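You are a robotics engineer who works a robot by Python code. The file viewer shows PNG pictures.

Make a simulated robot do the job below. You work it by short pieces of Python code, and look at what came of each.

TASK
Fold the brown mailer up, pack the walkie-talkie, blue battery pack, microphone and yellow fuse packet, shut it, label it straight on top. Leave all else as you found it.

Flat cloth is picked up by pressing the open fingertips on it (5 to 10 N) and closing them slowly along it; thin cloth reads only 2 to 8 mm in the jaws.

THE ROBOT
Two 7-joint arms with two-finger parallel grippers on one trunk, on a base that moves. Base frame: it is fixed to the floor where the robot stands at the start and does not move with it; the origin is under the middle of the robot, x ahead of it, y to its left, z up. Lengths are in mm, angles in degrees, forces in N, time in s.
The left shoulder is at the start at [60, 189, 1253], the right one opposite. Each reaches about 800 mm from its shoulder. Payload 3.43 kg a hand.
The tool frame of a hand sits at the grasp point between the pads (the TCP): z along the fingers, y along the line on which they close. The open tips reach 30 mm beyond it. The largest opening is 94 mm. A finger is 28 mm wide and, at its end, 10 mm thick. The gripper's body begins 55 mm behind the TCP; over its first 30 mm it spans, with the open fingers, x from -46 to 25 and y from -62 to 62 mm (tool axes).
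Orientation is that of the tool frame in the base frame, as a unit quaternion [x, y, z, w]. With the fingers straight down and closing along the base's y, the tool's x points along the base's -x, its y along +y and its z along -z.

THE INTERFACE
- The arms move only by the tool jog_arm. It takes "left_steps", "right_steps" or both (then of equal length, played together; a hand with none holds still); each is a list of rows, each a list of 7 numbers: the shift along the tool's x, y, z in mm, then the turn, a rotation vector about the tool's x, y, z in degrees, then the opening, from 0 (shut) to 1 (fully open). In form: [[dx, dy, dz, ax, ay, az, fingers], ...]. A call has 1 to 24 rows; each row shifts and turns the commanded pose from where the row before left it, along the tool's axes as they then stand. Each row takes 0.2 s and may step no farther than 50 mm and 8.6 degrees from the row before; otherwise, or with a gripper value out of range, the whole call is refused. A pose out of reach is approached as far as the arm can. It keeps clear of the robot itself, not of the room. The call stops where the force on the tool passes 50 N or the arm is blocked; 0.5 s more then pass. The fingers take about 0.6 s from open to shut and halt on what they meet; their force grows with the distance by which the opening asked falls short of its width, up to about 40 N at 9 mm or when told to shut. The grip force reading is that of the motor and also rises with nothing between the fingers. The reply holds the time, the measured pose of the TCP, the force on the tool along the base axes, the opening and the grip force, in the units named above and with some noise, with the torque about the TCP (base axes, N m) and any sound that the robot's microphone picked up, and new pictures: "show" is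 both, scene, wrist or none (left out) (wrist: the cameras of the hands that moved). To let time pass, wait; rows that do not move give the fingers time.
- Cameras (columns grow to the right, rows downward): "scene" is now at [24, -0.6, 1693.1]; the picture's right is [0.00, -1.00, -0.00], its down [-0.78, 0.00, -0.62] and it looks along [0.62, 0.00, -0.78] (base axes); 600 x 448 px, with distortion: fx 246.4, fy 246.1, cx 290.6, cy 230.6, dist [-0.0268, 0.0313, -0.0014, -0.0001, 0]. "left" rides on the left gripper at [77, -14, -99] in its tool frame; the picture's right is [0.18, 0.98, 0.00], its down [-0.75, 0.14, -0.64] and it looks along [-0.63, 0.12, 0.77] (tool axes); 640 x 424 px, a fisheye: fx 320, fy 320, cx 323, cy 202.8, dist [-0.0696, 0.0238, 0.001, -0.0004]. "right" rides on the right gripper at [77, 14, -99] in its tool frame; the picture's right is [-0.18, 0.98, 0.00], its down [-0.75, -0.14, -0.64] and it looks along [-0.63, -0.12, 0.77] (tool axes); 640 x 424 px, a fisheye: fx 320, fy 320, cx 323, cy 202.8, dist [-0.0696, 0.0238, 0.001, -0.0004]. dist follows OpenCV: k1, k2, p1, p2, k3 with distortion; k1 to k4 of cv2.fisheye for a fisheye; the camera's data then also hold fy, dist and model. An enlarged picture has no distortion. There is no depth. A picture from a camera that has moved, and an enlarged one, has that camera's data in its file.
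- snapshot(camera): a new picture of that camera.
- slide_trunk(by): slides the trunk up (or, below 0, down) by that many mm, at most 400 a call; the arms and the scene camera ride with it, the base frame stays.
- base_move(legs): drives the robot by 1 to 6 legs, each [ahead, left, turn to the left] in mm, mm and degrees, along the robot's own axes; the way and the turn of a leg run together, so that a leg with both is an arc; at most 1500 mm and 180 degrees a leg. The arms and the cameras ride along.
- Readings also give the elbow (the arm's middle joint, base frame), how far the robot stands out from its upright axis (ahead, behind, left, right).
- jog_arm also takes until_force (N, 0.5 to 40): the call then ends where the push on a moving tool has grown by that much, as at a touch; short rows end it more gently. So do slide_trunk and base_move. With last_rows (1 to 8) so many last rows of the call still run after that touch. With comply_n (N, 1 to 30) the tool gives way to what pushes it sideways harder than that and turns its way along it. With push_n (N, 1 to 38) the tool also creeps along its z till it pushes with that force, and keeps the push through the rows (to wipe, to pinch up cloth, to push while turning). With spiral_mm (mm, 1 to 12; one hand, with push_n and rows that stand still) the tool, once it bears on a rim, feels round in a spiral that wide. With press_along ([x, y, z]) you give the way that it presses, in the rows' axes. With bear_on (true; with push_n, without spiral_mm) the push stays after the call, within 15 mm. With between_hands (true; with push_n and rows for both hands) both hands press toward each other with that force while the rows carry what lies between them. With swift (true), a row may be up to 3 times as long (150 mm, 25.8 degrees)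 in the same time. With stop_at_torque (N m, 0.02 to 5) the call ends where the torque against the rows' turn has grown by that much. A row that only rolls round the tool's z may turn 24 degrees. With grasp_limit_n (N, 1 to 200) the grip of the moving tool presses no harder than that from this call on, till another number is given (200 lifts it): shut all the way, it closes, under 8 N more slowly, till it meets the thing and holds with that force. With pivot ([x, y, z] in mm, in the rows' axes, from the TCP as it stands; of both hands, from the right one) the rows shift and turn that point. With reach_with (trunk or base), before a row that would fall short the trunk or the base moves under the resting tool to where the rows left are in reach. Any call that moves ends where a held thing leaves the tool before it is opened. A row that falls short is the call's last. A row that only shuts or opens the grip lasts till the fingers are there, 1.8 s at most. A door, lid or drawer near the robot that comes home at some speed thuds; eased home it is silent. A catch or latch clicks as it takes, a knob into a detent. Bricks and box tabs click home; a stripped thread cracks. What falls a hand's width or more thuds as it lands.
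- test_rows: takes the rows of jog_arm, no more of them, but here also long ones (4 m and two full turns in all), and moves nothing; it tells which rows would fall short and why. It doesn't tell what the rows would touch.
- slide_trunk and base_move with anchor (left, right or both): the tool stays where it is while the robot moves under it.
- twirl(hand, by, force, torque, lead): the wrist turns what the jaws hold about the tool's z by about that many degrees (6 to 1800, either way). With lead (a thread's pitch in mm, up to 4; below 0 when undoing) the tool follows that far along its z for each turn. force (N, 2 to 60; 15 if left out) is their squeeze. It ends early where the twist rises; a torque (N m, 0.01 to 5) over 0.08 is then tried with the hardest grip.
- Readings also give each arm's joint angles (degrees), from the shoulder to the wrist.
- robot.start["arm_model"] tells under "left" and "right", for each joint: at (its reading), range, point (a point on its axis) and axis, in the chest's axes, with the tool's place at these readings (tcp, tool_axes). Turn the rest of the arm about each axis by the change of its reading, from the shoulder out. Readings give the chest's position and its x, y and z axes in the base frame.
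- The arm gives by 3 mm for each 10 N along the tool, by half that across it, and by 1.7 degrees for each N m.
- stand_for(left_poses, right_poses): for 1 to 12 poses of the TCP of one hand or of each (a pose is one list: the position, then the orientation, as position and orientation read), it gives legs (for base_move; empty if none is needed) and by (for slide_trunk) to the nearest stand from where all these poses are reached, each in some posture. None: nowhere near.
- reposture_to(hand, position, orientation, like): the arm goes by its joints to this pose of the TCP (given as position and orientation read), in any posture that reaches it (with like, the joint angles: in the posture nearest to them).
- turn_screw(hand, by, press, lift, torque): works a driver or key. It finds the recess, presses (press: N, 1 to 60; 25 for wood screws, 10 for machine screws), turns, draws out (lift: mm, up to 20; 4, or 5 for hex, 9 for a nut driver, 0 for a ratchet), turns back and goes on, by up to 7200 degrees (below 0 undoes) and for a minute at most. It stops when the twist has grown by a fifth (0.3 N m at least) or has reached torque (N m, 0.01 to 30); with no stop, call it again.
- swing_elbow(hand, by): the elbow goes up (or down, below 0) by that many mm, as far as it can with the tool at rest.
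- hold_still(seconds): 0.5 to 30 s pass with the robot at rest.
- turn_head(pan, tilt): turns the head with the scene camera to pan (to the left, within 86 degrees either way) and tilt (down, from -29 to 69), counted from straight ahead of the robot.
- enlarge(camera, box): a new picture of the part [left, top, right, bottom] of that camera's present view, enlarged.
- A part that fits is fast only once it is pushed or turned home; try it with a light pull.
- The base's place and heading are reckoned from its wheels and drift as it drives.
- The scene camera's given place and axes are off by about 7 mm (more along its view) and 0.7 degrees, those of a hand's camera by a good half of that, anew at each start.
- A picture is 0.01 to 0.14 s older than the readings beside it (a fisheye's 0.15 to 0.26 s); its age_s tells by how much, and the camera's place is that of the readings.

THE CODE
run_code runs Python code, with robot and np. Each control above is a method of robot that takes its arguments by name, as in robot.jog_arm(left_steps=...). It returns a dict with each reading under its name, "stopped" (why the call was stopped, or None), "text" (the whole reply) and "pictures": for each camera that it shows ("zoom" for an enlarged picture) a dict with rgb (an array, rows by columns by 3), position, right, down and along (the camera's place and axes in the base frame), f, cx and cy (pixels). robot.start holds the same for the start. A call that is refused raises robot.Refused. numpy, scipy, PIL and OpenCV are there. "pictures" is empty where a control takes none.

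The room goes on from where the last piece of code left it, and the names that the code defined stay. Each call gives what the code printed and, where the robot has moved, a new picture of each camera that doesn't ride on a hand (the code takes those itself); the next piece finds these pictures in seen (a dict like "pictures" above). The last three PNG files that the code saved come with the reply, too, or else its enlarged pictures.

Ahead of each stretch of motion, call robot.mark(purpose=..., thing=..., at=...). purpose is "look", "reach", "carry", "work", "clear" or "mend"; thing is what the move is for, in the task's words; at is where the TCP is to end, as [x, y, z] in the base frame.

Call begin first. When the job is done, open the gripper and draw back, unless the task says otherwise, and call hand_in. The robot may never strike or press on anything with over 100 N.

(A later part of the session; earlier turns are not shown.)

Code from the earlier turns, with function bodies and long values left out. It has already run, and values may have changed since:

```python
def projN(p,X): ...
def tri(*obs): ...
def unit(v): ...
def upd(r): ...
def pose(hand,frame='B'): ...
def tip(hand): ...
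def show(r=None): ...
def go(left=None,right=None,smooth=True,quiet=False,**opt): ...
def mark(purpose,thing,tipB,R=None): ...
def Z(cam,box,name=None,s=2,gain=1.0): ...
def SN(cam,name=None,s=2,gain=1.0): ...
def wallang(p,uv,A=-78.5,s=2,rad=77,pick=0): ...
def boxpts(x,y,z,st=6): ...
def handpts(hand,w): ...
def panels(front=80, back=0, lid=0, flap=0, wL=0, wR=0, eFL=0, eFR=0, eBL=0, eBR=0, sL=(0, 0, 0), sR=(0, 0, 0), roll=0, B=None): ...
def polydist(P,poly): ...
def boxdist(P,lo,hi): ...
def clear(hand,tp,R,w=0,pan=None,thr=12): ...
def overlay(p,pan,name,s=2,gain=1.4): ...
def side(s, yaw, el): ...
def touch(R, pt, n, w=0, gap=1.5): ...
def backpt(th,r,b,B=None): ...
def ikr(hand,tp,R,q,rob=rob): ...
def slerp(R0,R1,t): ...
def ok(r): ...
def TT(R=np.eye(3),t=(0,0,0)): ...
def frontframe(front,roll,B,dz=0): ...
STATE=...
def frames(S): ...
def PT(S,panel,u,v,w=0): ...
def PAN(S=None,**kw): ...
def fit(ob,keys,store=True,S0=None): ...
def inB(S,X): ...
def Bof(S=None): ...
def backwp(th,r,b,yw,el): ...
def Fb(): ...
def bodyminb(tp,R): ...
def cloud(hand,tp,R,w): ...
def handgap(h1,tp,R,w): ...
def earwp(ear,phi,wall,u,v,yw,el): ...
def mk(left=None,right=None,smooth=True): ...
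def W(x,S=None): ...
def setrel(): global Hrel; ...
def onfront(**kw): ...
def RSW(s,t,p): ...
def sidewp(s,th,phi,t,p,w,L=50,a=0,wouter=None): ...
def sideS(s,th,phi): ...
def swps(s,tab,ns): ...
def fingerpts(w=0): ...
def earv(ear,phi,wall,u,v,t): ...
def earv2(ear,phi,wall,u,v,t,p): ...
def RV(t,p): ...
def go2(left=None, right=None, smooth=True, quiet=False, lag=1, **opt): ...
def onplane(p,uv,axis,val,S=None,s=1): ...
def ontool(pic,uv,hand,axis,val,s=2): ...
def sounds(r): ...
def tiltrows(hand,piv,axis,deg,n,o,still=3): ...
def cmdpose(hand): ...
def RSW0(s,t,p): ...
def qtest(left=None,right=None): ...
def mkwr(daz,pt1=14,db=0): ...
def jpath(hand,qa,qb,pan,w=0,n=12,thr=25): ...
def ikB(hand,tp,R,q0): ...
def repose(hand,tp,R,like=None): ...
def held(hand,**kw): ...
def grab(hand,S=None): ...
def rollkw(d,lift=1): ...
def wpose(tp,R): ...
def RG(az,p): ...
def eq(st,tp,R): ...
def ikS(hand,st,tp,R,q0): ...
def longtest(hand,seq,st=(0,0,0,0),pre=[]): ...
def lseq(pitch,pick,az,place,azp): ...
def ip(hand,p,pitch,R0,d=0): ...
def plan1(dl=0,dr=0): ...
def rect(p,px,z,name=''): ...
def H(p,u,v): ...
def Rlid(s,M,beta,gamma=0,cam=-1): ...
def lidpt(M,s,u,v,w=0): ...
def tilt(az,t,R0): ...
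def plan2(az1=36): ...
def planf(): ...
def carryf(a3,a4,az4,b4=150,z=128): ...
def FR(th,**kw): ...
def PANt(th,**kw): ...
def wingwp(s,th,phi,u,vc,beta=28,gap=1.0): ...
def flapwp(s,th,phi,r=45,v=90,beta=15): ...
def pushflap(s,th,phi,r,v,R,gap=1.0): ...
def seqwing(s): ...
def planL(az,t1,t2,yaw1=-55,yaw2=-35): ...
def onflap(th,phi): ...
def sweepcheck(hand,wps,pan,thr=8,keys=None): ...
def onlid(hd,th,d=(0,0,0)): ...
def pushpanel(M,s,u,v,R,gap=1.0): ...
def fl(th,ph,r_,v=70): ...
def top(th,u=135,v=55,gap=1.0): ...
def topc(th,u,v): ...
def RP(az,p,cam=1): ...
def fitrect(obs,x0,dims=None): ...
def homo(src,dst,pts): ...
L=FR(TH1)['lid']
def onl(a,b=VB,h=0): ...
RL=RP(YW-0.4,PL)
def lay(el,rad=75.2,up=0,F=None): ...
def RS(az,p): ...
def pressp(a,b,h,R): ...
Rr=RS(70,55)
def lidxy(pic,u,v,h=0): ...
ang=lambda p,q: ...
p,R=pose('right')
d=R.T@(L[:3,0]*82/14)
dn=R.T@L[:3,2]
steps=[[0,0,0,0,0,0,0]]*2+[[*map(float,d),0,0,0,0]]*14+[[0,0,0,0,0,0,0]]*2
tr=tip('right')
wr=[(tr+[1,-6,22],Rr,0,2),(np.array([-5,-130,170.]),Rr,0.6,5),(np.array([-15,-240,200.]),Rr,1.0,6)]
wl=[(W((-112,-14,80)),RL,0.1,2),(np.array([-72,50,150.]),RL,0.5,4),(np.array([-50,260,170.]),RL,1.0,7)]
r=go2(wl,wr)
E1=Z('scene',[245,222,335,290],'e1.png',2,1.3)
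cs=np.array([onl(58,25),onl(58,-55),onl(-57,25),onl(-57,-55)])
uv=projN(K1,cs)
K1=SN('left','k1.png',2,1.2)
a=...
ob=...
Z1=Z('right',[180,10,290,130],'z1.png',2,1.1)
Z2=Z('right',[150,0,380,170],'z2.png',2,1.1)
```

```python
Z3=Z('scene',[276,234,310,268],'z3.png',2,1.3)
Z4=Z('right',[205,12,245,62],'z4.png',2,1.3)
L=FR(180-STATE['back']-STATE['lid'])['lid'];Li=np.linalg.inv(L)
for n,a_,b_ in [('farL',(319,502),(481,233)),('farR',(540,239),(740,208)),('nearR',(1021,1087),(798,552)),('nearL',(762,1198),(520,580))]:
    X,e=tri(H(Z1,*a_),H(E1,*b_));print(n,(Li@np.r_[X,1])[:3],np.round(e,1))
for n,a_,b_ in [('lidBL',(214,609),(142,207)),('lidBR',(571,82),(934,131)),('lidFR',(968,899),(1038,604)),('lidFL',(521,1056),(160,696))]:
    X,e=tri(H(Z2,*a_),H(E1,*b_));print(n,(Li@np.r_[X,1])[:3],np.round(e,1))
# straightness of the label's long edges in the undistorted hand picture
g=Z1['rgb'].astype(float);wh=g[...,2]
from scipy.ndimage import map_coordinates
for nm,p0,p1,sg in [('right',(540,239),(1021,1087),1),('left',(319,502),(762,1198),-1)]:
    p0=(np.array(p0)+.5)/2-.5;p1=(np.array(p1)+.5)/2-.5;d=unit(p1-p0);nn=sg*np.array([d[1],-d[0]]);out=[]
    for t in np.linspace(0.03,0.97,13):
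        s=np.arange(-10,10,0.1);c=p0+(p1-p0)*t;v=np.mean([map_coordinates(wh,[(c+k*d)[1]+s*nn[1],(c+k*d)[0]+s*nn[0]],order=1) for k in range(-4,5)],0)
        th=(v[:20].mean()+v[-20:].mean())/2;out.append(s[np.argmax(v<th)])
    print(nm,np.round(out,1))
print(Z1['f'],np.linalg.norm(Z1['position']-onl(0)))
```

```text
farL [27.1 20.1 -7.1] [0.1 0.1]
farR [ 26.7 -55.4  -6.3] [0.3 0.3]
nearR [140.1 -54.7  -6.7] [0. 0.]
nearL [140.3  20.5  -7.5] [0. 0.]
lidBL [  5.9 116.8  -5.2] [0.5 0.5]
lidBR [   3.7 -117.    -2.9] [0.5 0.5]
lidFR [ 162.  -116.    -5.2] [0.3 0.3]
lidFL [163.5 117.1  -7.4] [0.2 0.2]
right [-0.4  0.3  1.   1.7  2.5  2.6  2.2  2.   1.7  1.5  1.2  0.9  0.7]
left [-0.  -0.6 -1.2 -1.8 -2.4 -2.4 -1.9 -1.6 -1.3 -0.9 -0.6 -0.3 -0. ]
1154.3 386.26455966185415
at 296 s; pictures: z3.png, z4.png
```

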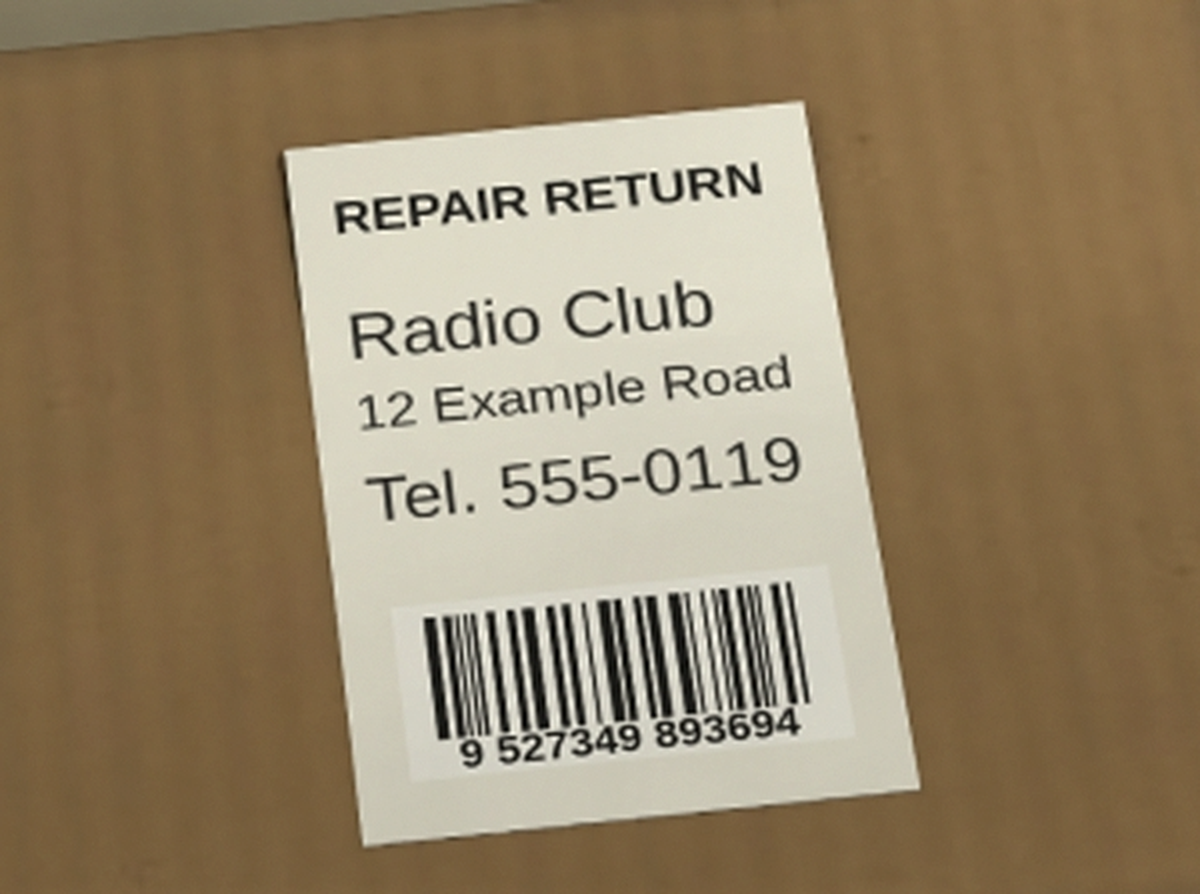

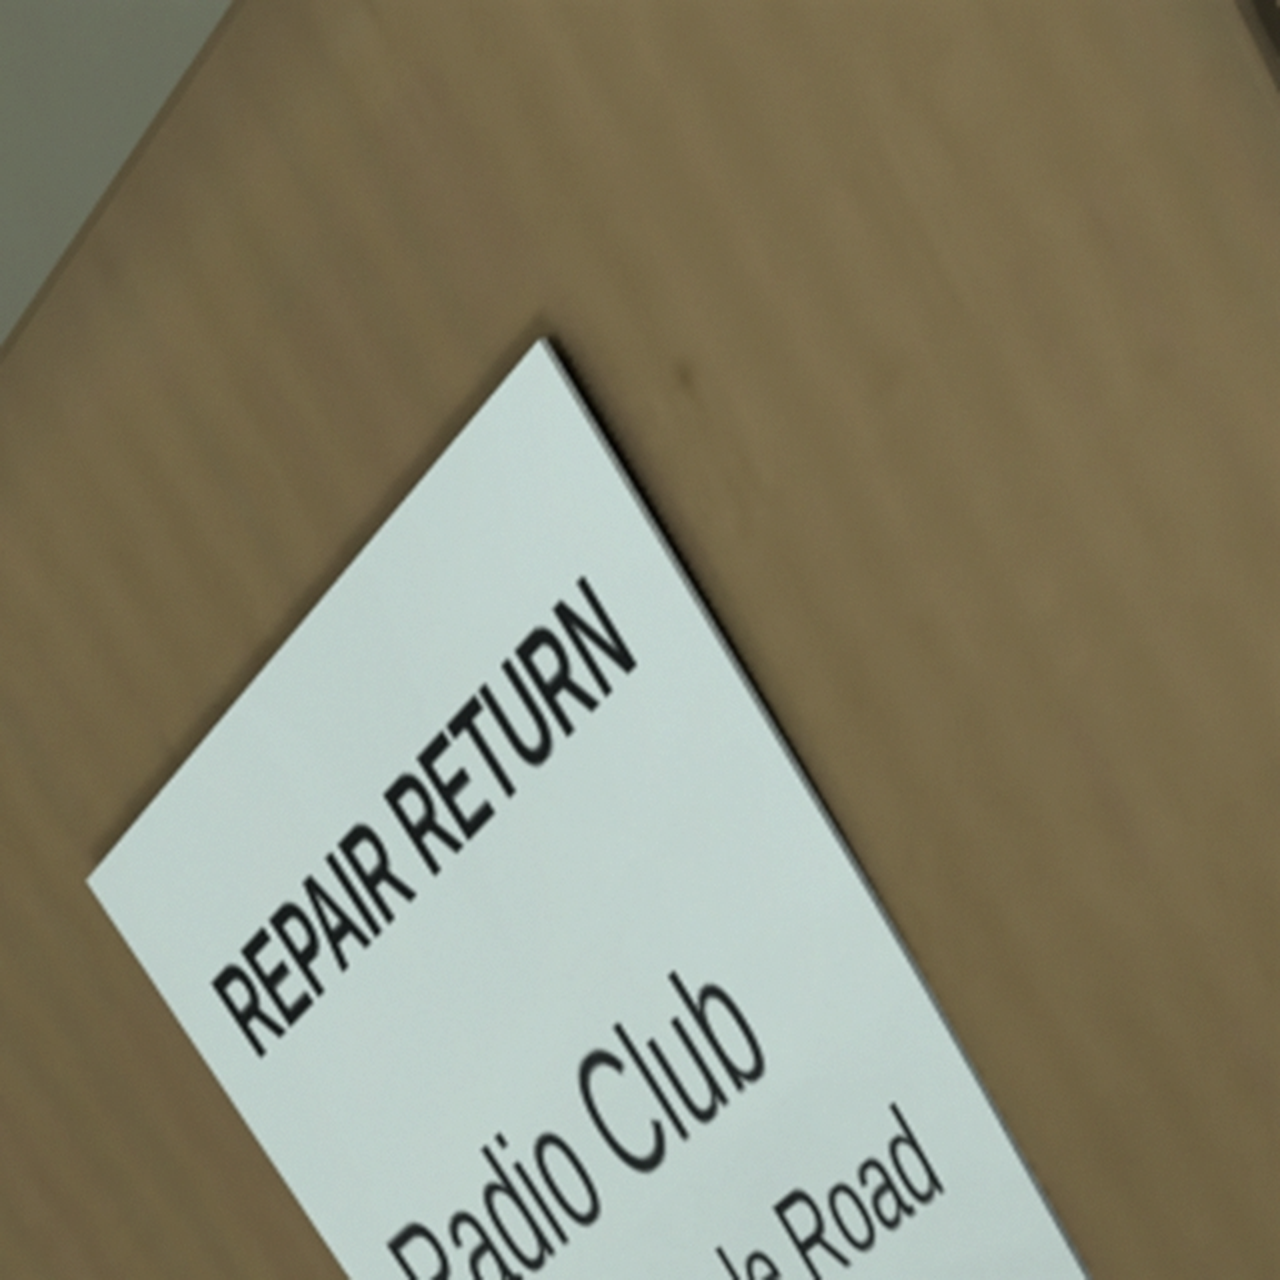

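```python
TH1=180-STATE['back']-STATE['lid'];L=FR(TH1)['lid']
pp=pressp(46,-18,4,Rr)
wr=[(pp+[-14,-55,52],Rr,0,6),(pp+[0,-3,12],Rr,0,3),(pp,Rr,0,2)]
print(qtest(None,wr));sweepcheck('right',wr,PAN(),10,['lid','front','rimR']);assert qtest(None,wr)[0]
mark('mend','label',pressp(46,-18,0,Rr),Rr)
r=go(None,wr);sounds(r)
p,R=pose('right');dn=R.T@L[:3,2]
r=upd(robot.jog_arm(right_steps=[[0,0,0,0,0,0,0]]*6,push_n=14,press_along=[float(x) for x in dn]));show(r);sounds(r)
print(inB(STATE,tip('right')))
Z3=Z('scene',[276,234,310,268],'z3.png',2,1.3)
Z5=Z('right',[260,70,460,270],'z5.png',2,1.2)
```

```text
(True, {'right_steps': (11, (41.3, 0.1))}, 'every row is in reach')
10 [ 83.4 -12.9  91.5] {'tip/lid': 7}
11 [ 83.4 -12.   86.8] {'tip/lid': 2}
right joints allow a turn about the tool's z of : [200.0, -160.0]
left tip [-49.5 260.4 169.5] z [0.97, 0.1, -0.23] F [-0.3  0.2  0. ] T [-0.0, 0.02, 0.0] w 93.3 0.0 q [19.0, 34.0, 58.0, 112.0, -14.0, -100.0, -96.0]
right tip [ 82.4 -15.5  88.8] z [0.16, 0.56, -0.81] F [ 0.4 -0.1 -0.1] T [0.0, 0.01, 0.03] w 15.4 0.0 q [-6.0, 54.0, 30.0, 59.0, -122.0, -39.0, -28.0]
t 298.7
left_mean force : [0.1, 0.25, -0.2]
right_mean force : [-1.23, -1.47, 8.03]
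right joints allow a turn about the tool's z of : [200.0, -160.0]
left tip [-49.8 260.8 169.5] z [0.97, 0.1, -0.23] F [ 0.6 -0.1 -0.1] T [-0.03, -0.05, 0.0] w 93.3 0.1 q [19.0, 34.0, 58.0, 112.0, -14.0, -100.0, -96.0]
right tip [ 83.6 -11.2  84.2] z [0.17, 0.57, -0.81] F [-2.8 -2.1 13.3] T [0.09, 0.06, 0.01] w 0.0 31.2 q [-6.0, 54.0, 30.0, 58.0, -120.0, -39.0, -30.0]
t 300.1
[ 48.5 -11.   83.7]
at 300 s; pictures: scene, z3.png, z5.png
```

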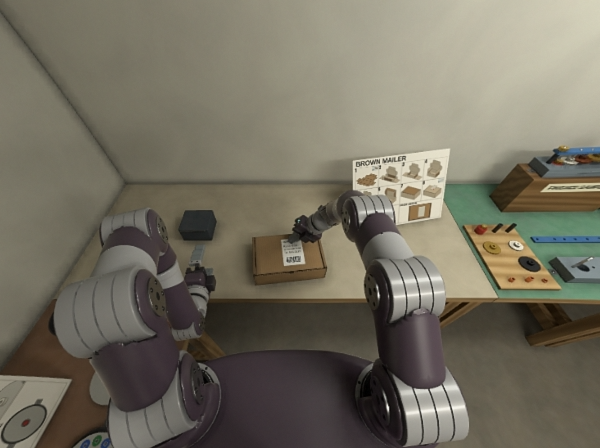

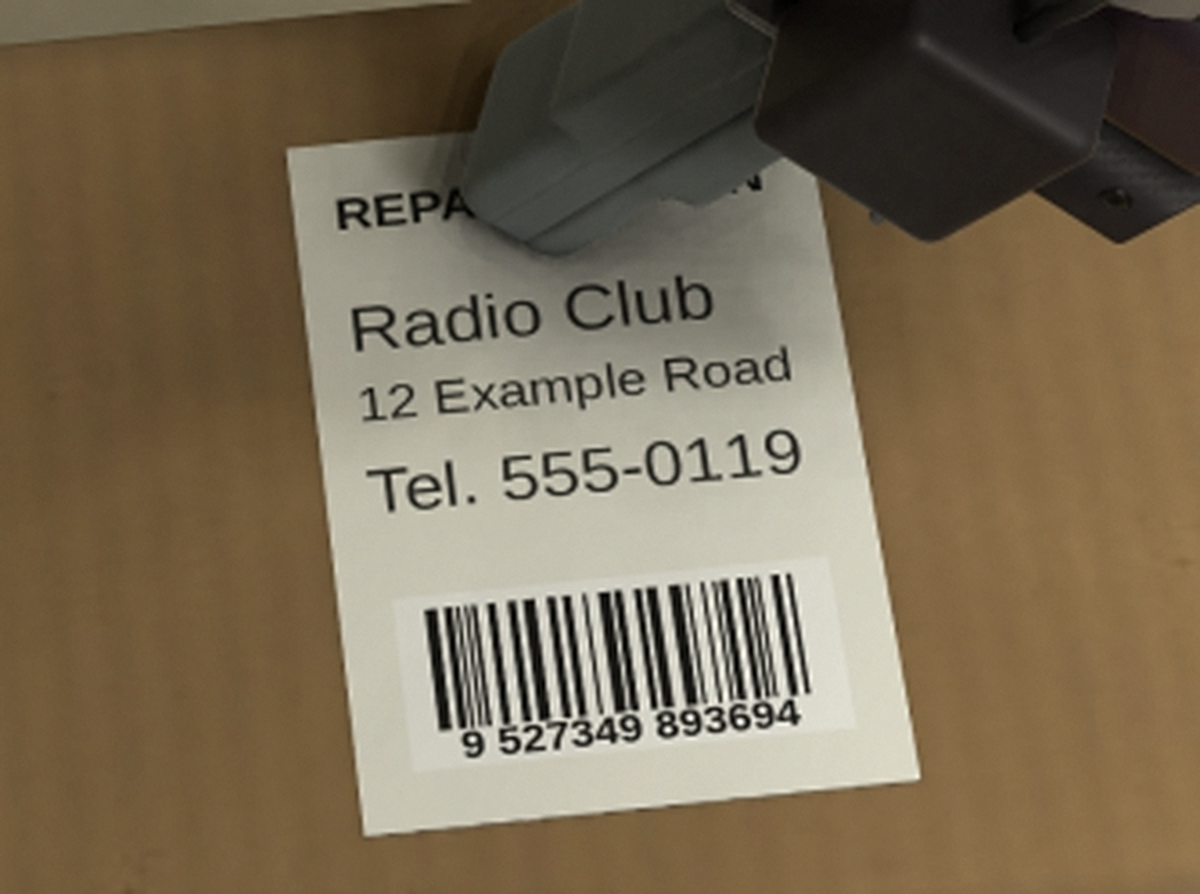

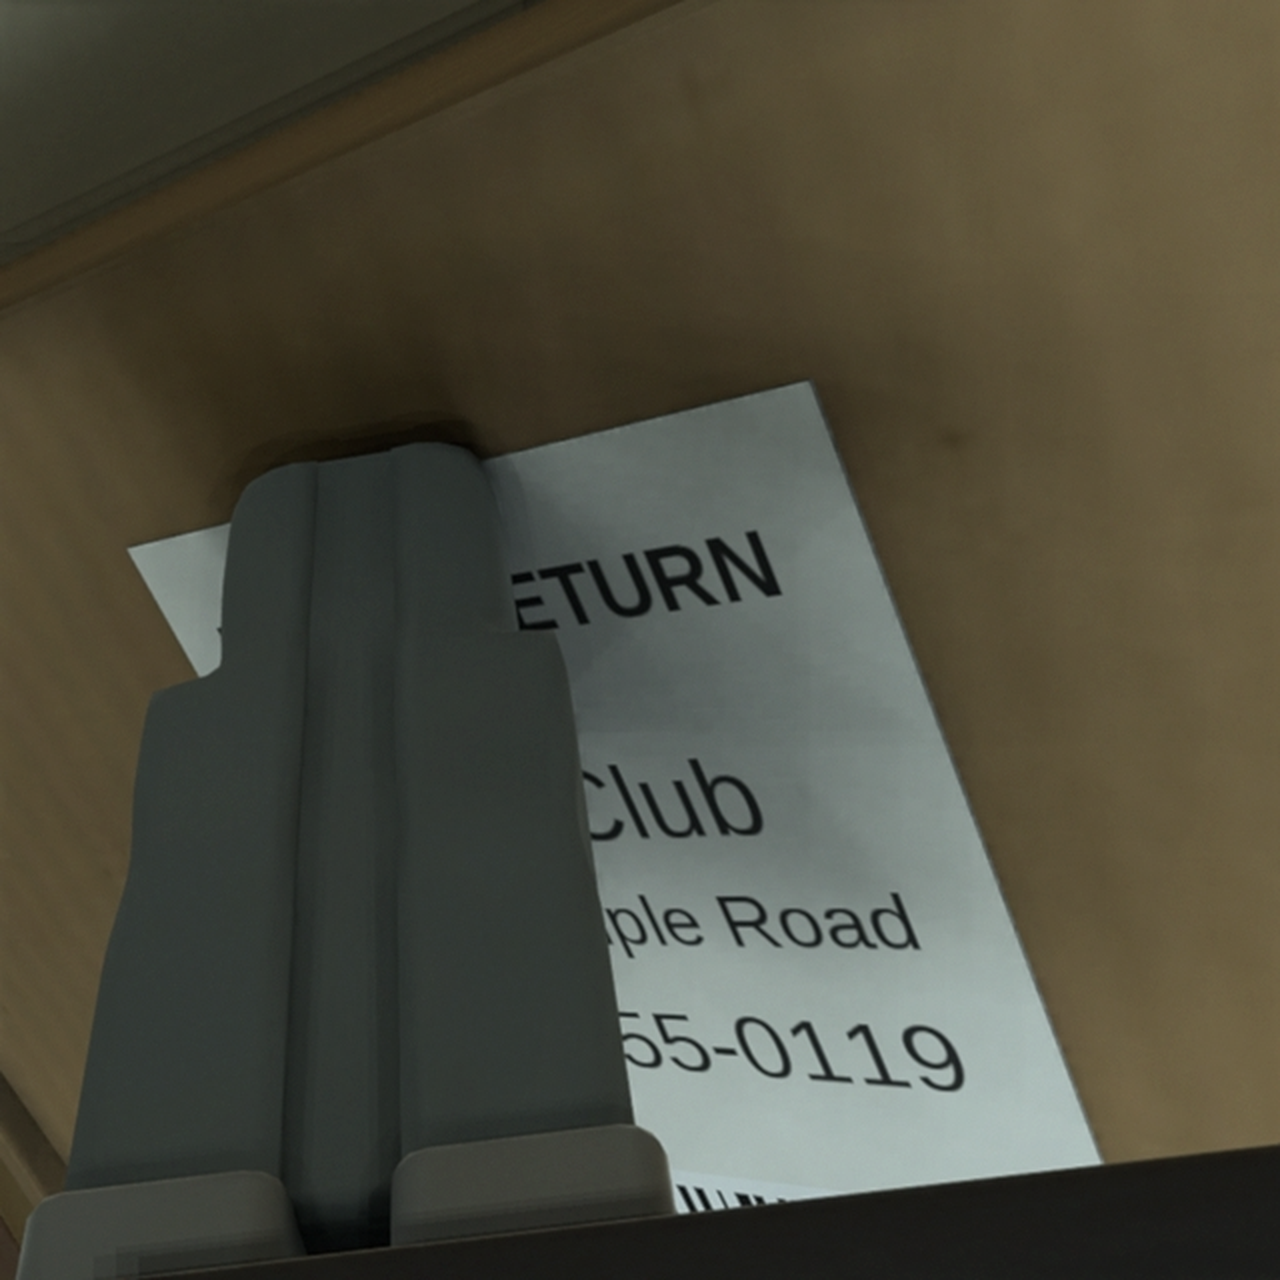

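```python
tr=tip('right')
wr=[(tr+[-1,-5,20],Rr,0,2),(np.array([40,-125,165.]),Rr,0.6,5),(np.array([-15,-240,200.]),Rr,1.0,6)]
assert qtest(None,wr)[0]
mark('clear','label',wr[-1][0],Rr)
r=go2(None,wr);sounds(r)
Z1=Z('right',[180,10,290,130],'z1.png',2,1.1)
Z4=Z('right',[205,12,245,62],'z4.png',2,1.3)
E1=Z('scene',[245,222,335,290],'e1.png',2,1.3)
```

```text
right joints allow a turn about the tool's z of : [220.0, -130.0]
left tip [-48.8 260.6 167.6] z [0.97, 0.09, -0.23] F [-0.7  0.3 -0.5] T [-0.02, -0.02, -0.01] w 93.3 0.0 q [19.0, 34.0, 58.0, 112.0, -14.0, -100.0, -96.0]
right tip [ -15.1 -241.4  198.2] z [0.17, 0.56, -0.81] F [-0.3  1.   0.1] T [0.01, -0.01, -0.02] w 94.1 0.1 q [25.0, 27.0, 34.0, 81.0, -134.0, -54.0, -44.0]
t 303.3
at 303 s; pictures: scene, z1.png, z4.png, e1.png
```

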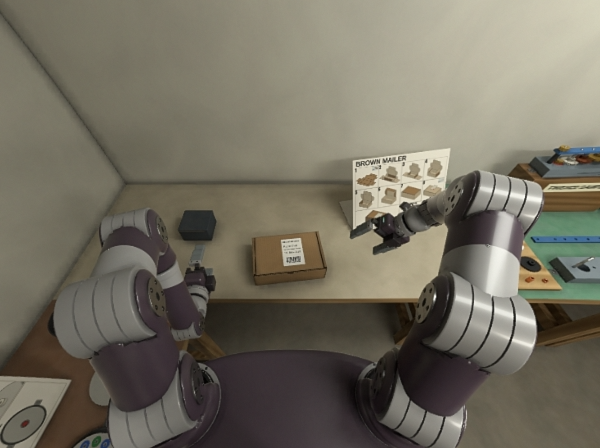

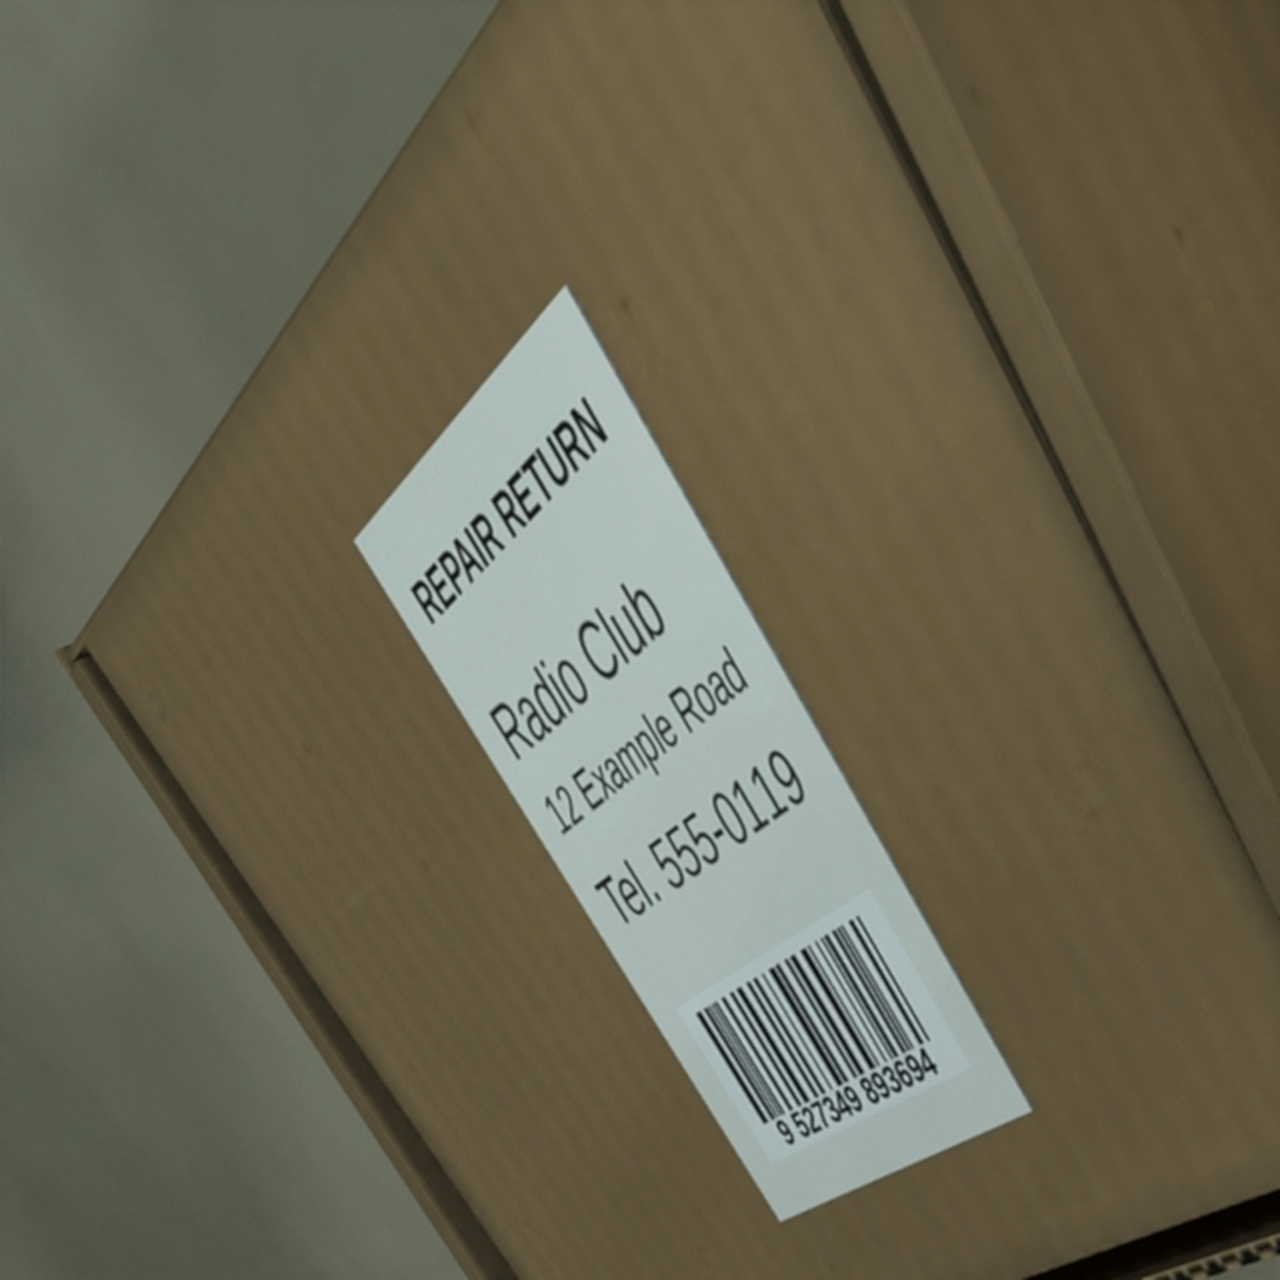

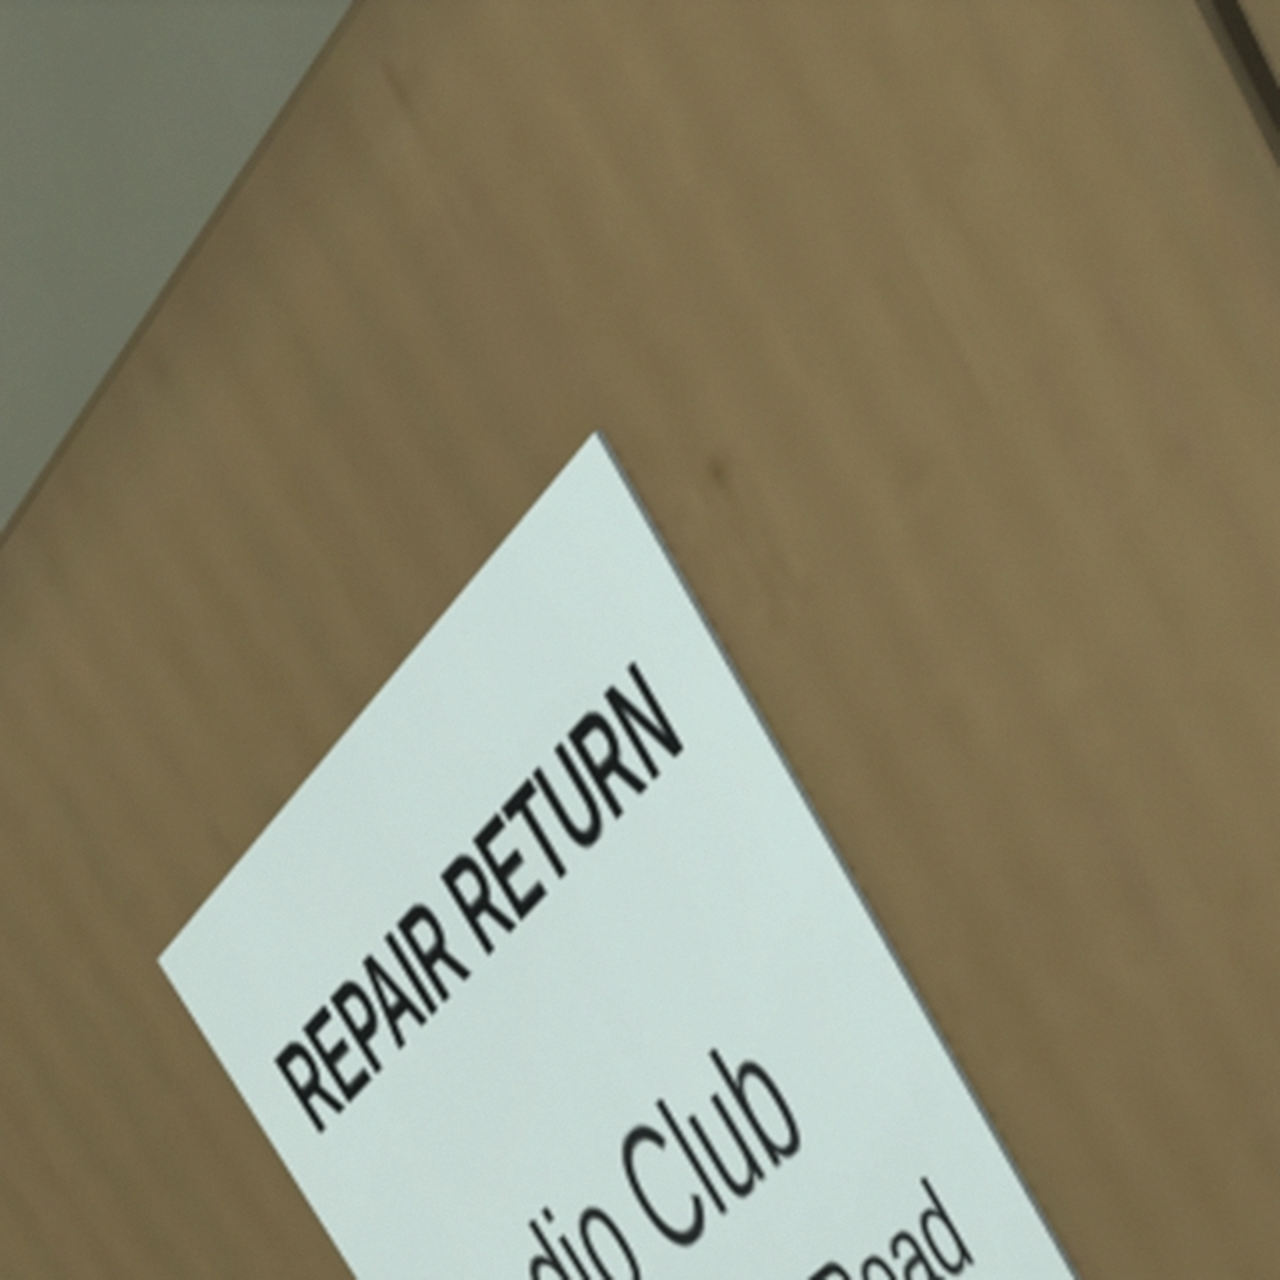

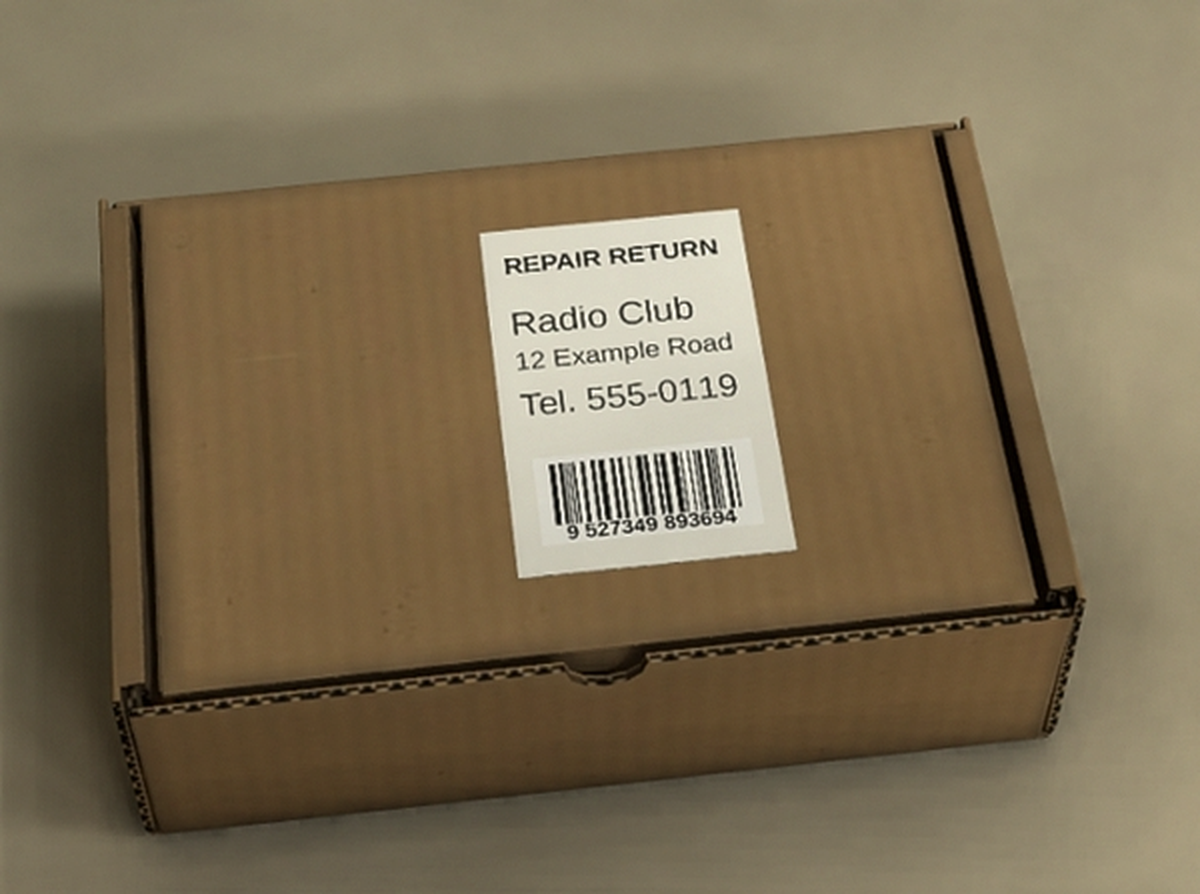

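```python
wh=Z1['rgb'].astype(float)[...,2]
for nm,p0,p1,sg in [('right',(566,285),(1032,1110),1),('left',(354,541),(780,1221),-1)]:
    p0=(np.array(p0)+.5)/2-.5;p1=(np.array(p1)+.5)/2-.5;d=unit(p1-p0);nn=sg*np.array([d[1],-d[0]]);out=[];ts=np.linspace(0.03,0.97,13)
    for t in ts:
        s=np.arange(-10,10,0.05);c=p0+(p1-p0)*t;v=np.mean([map_coordinates(wh,[(c+k*d)[1]+s*nn[1],(c+k*d)[0]+s*nn[0]],order=1) for k in range(-4,5)],0)
        th=(v[:20].mean()+v[-20:].mean())/2;out.append(s[np.argmax(v<th)])
    out=np.array(out);res=out-np.polyval(np.polyfit(ts,out,1),ts);print(nm,'height deviation mm',np.round(res*0.335/0.77,2).tolist())
a=homo([(142,207),(934,130),(1037,603),(160,695)],[(80,117),(80,-117),(-80,-117),(-80,117)],[(479,234),(738,209),(796,549),(519,578)]);print(a.mean(0))
print('long edges',np.degrees(np.arctan2(*(a[0]-a[3])[::-1])),np.degrees(np.arctan2(*(a[1]-a[2])[::-1])))
```

```text
right height deviation mm [0.02, -0.01, -0.02, 0.0, 0.02, 0.01, 0.01, -0.02, -0.03, 0.01, 0.01, 0.0, -0.0]
left height deviation mm [-0.0, -0.01, 0.01, 0.01, 0.0, 0.0, -0.0, -0.0, -0.01, -0.01, 0.01, 0.0, 0.0]
[  1.2 -17.9]
long edges 0.21608615 0.022324907
at 303 s; pictures: none, as the robot has not moved
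```

Request:
hand_in()

```text
Handed in.
```

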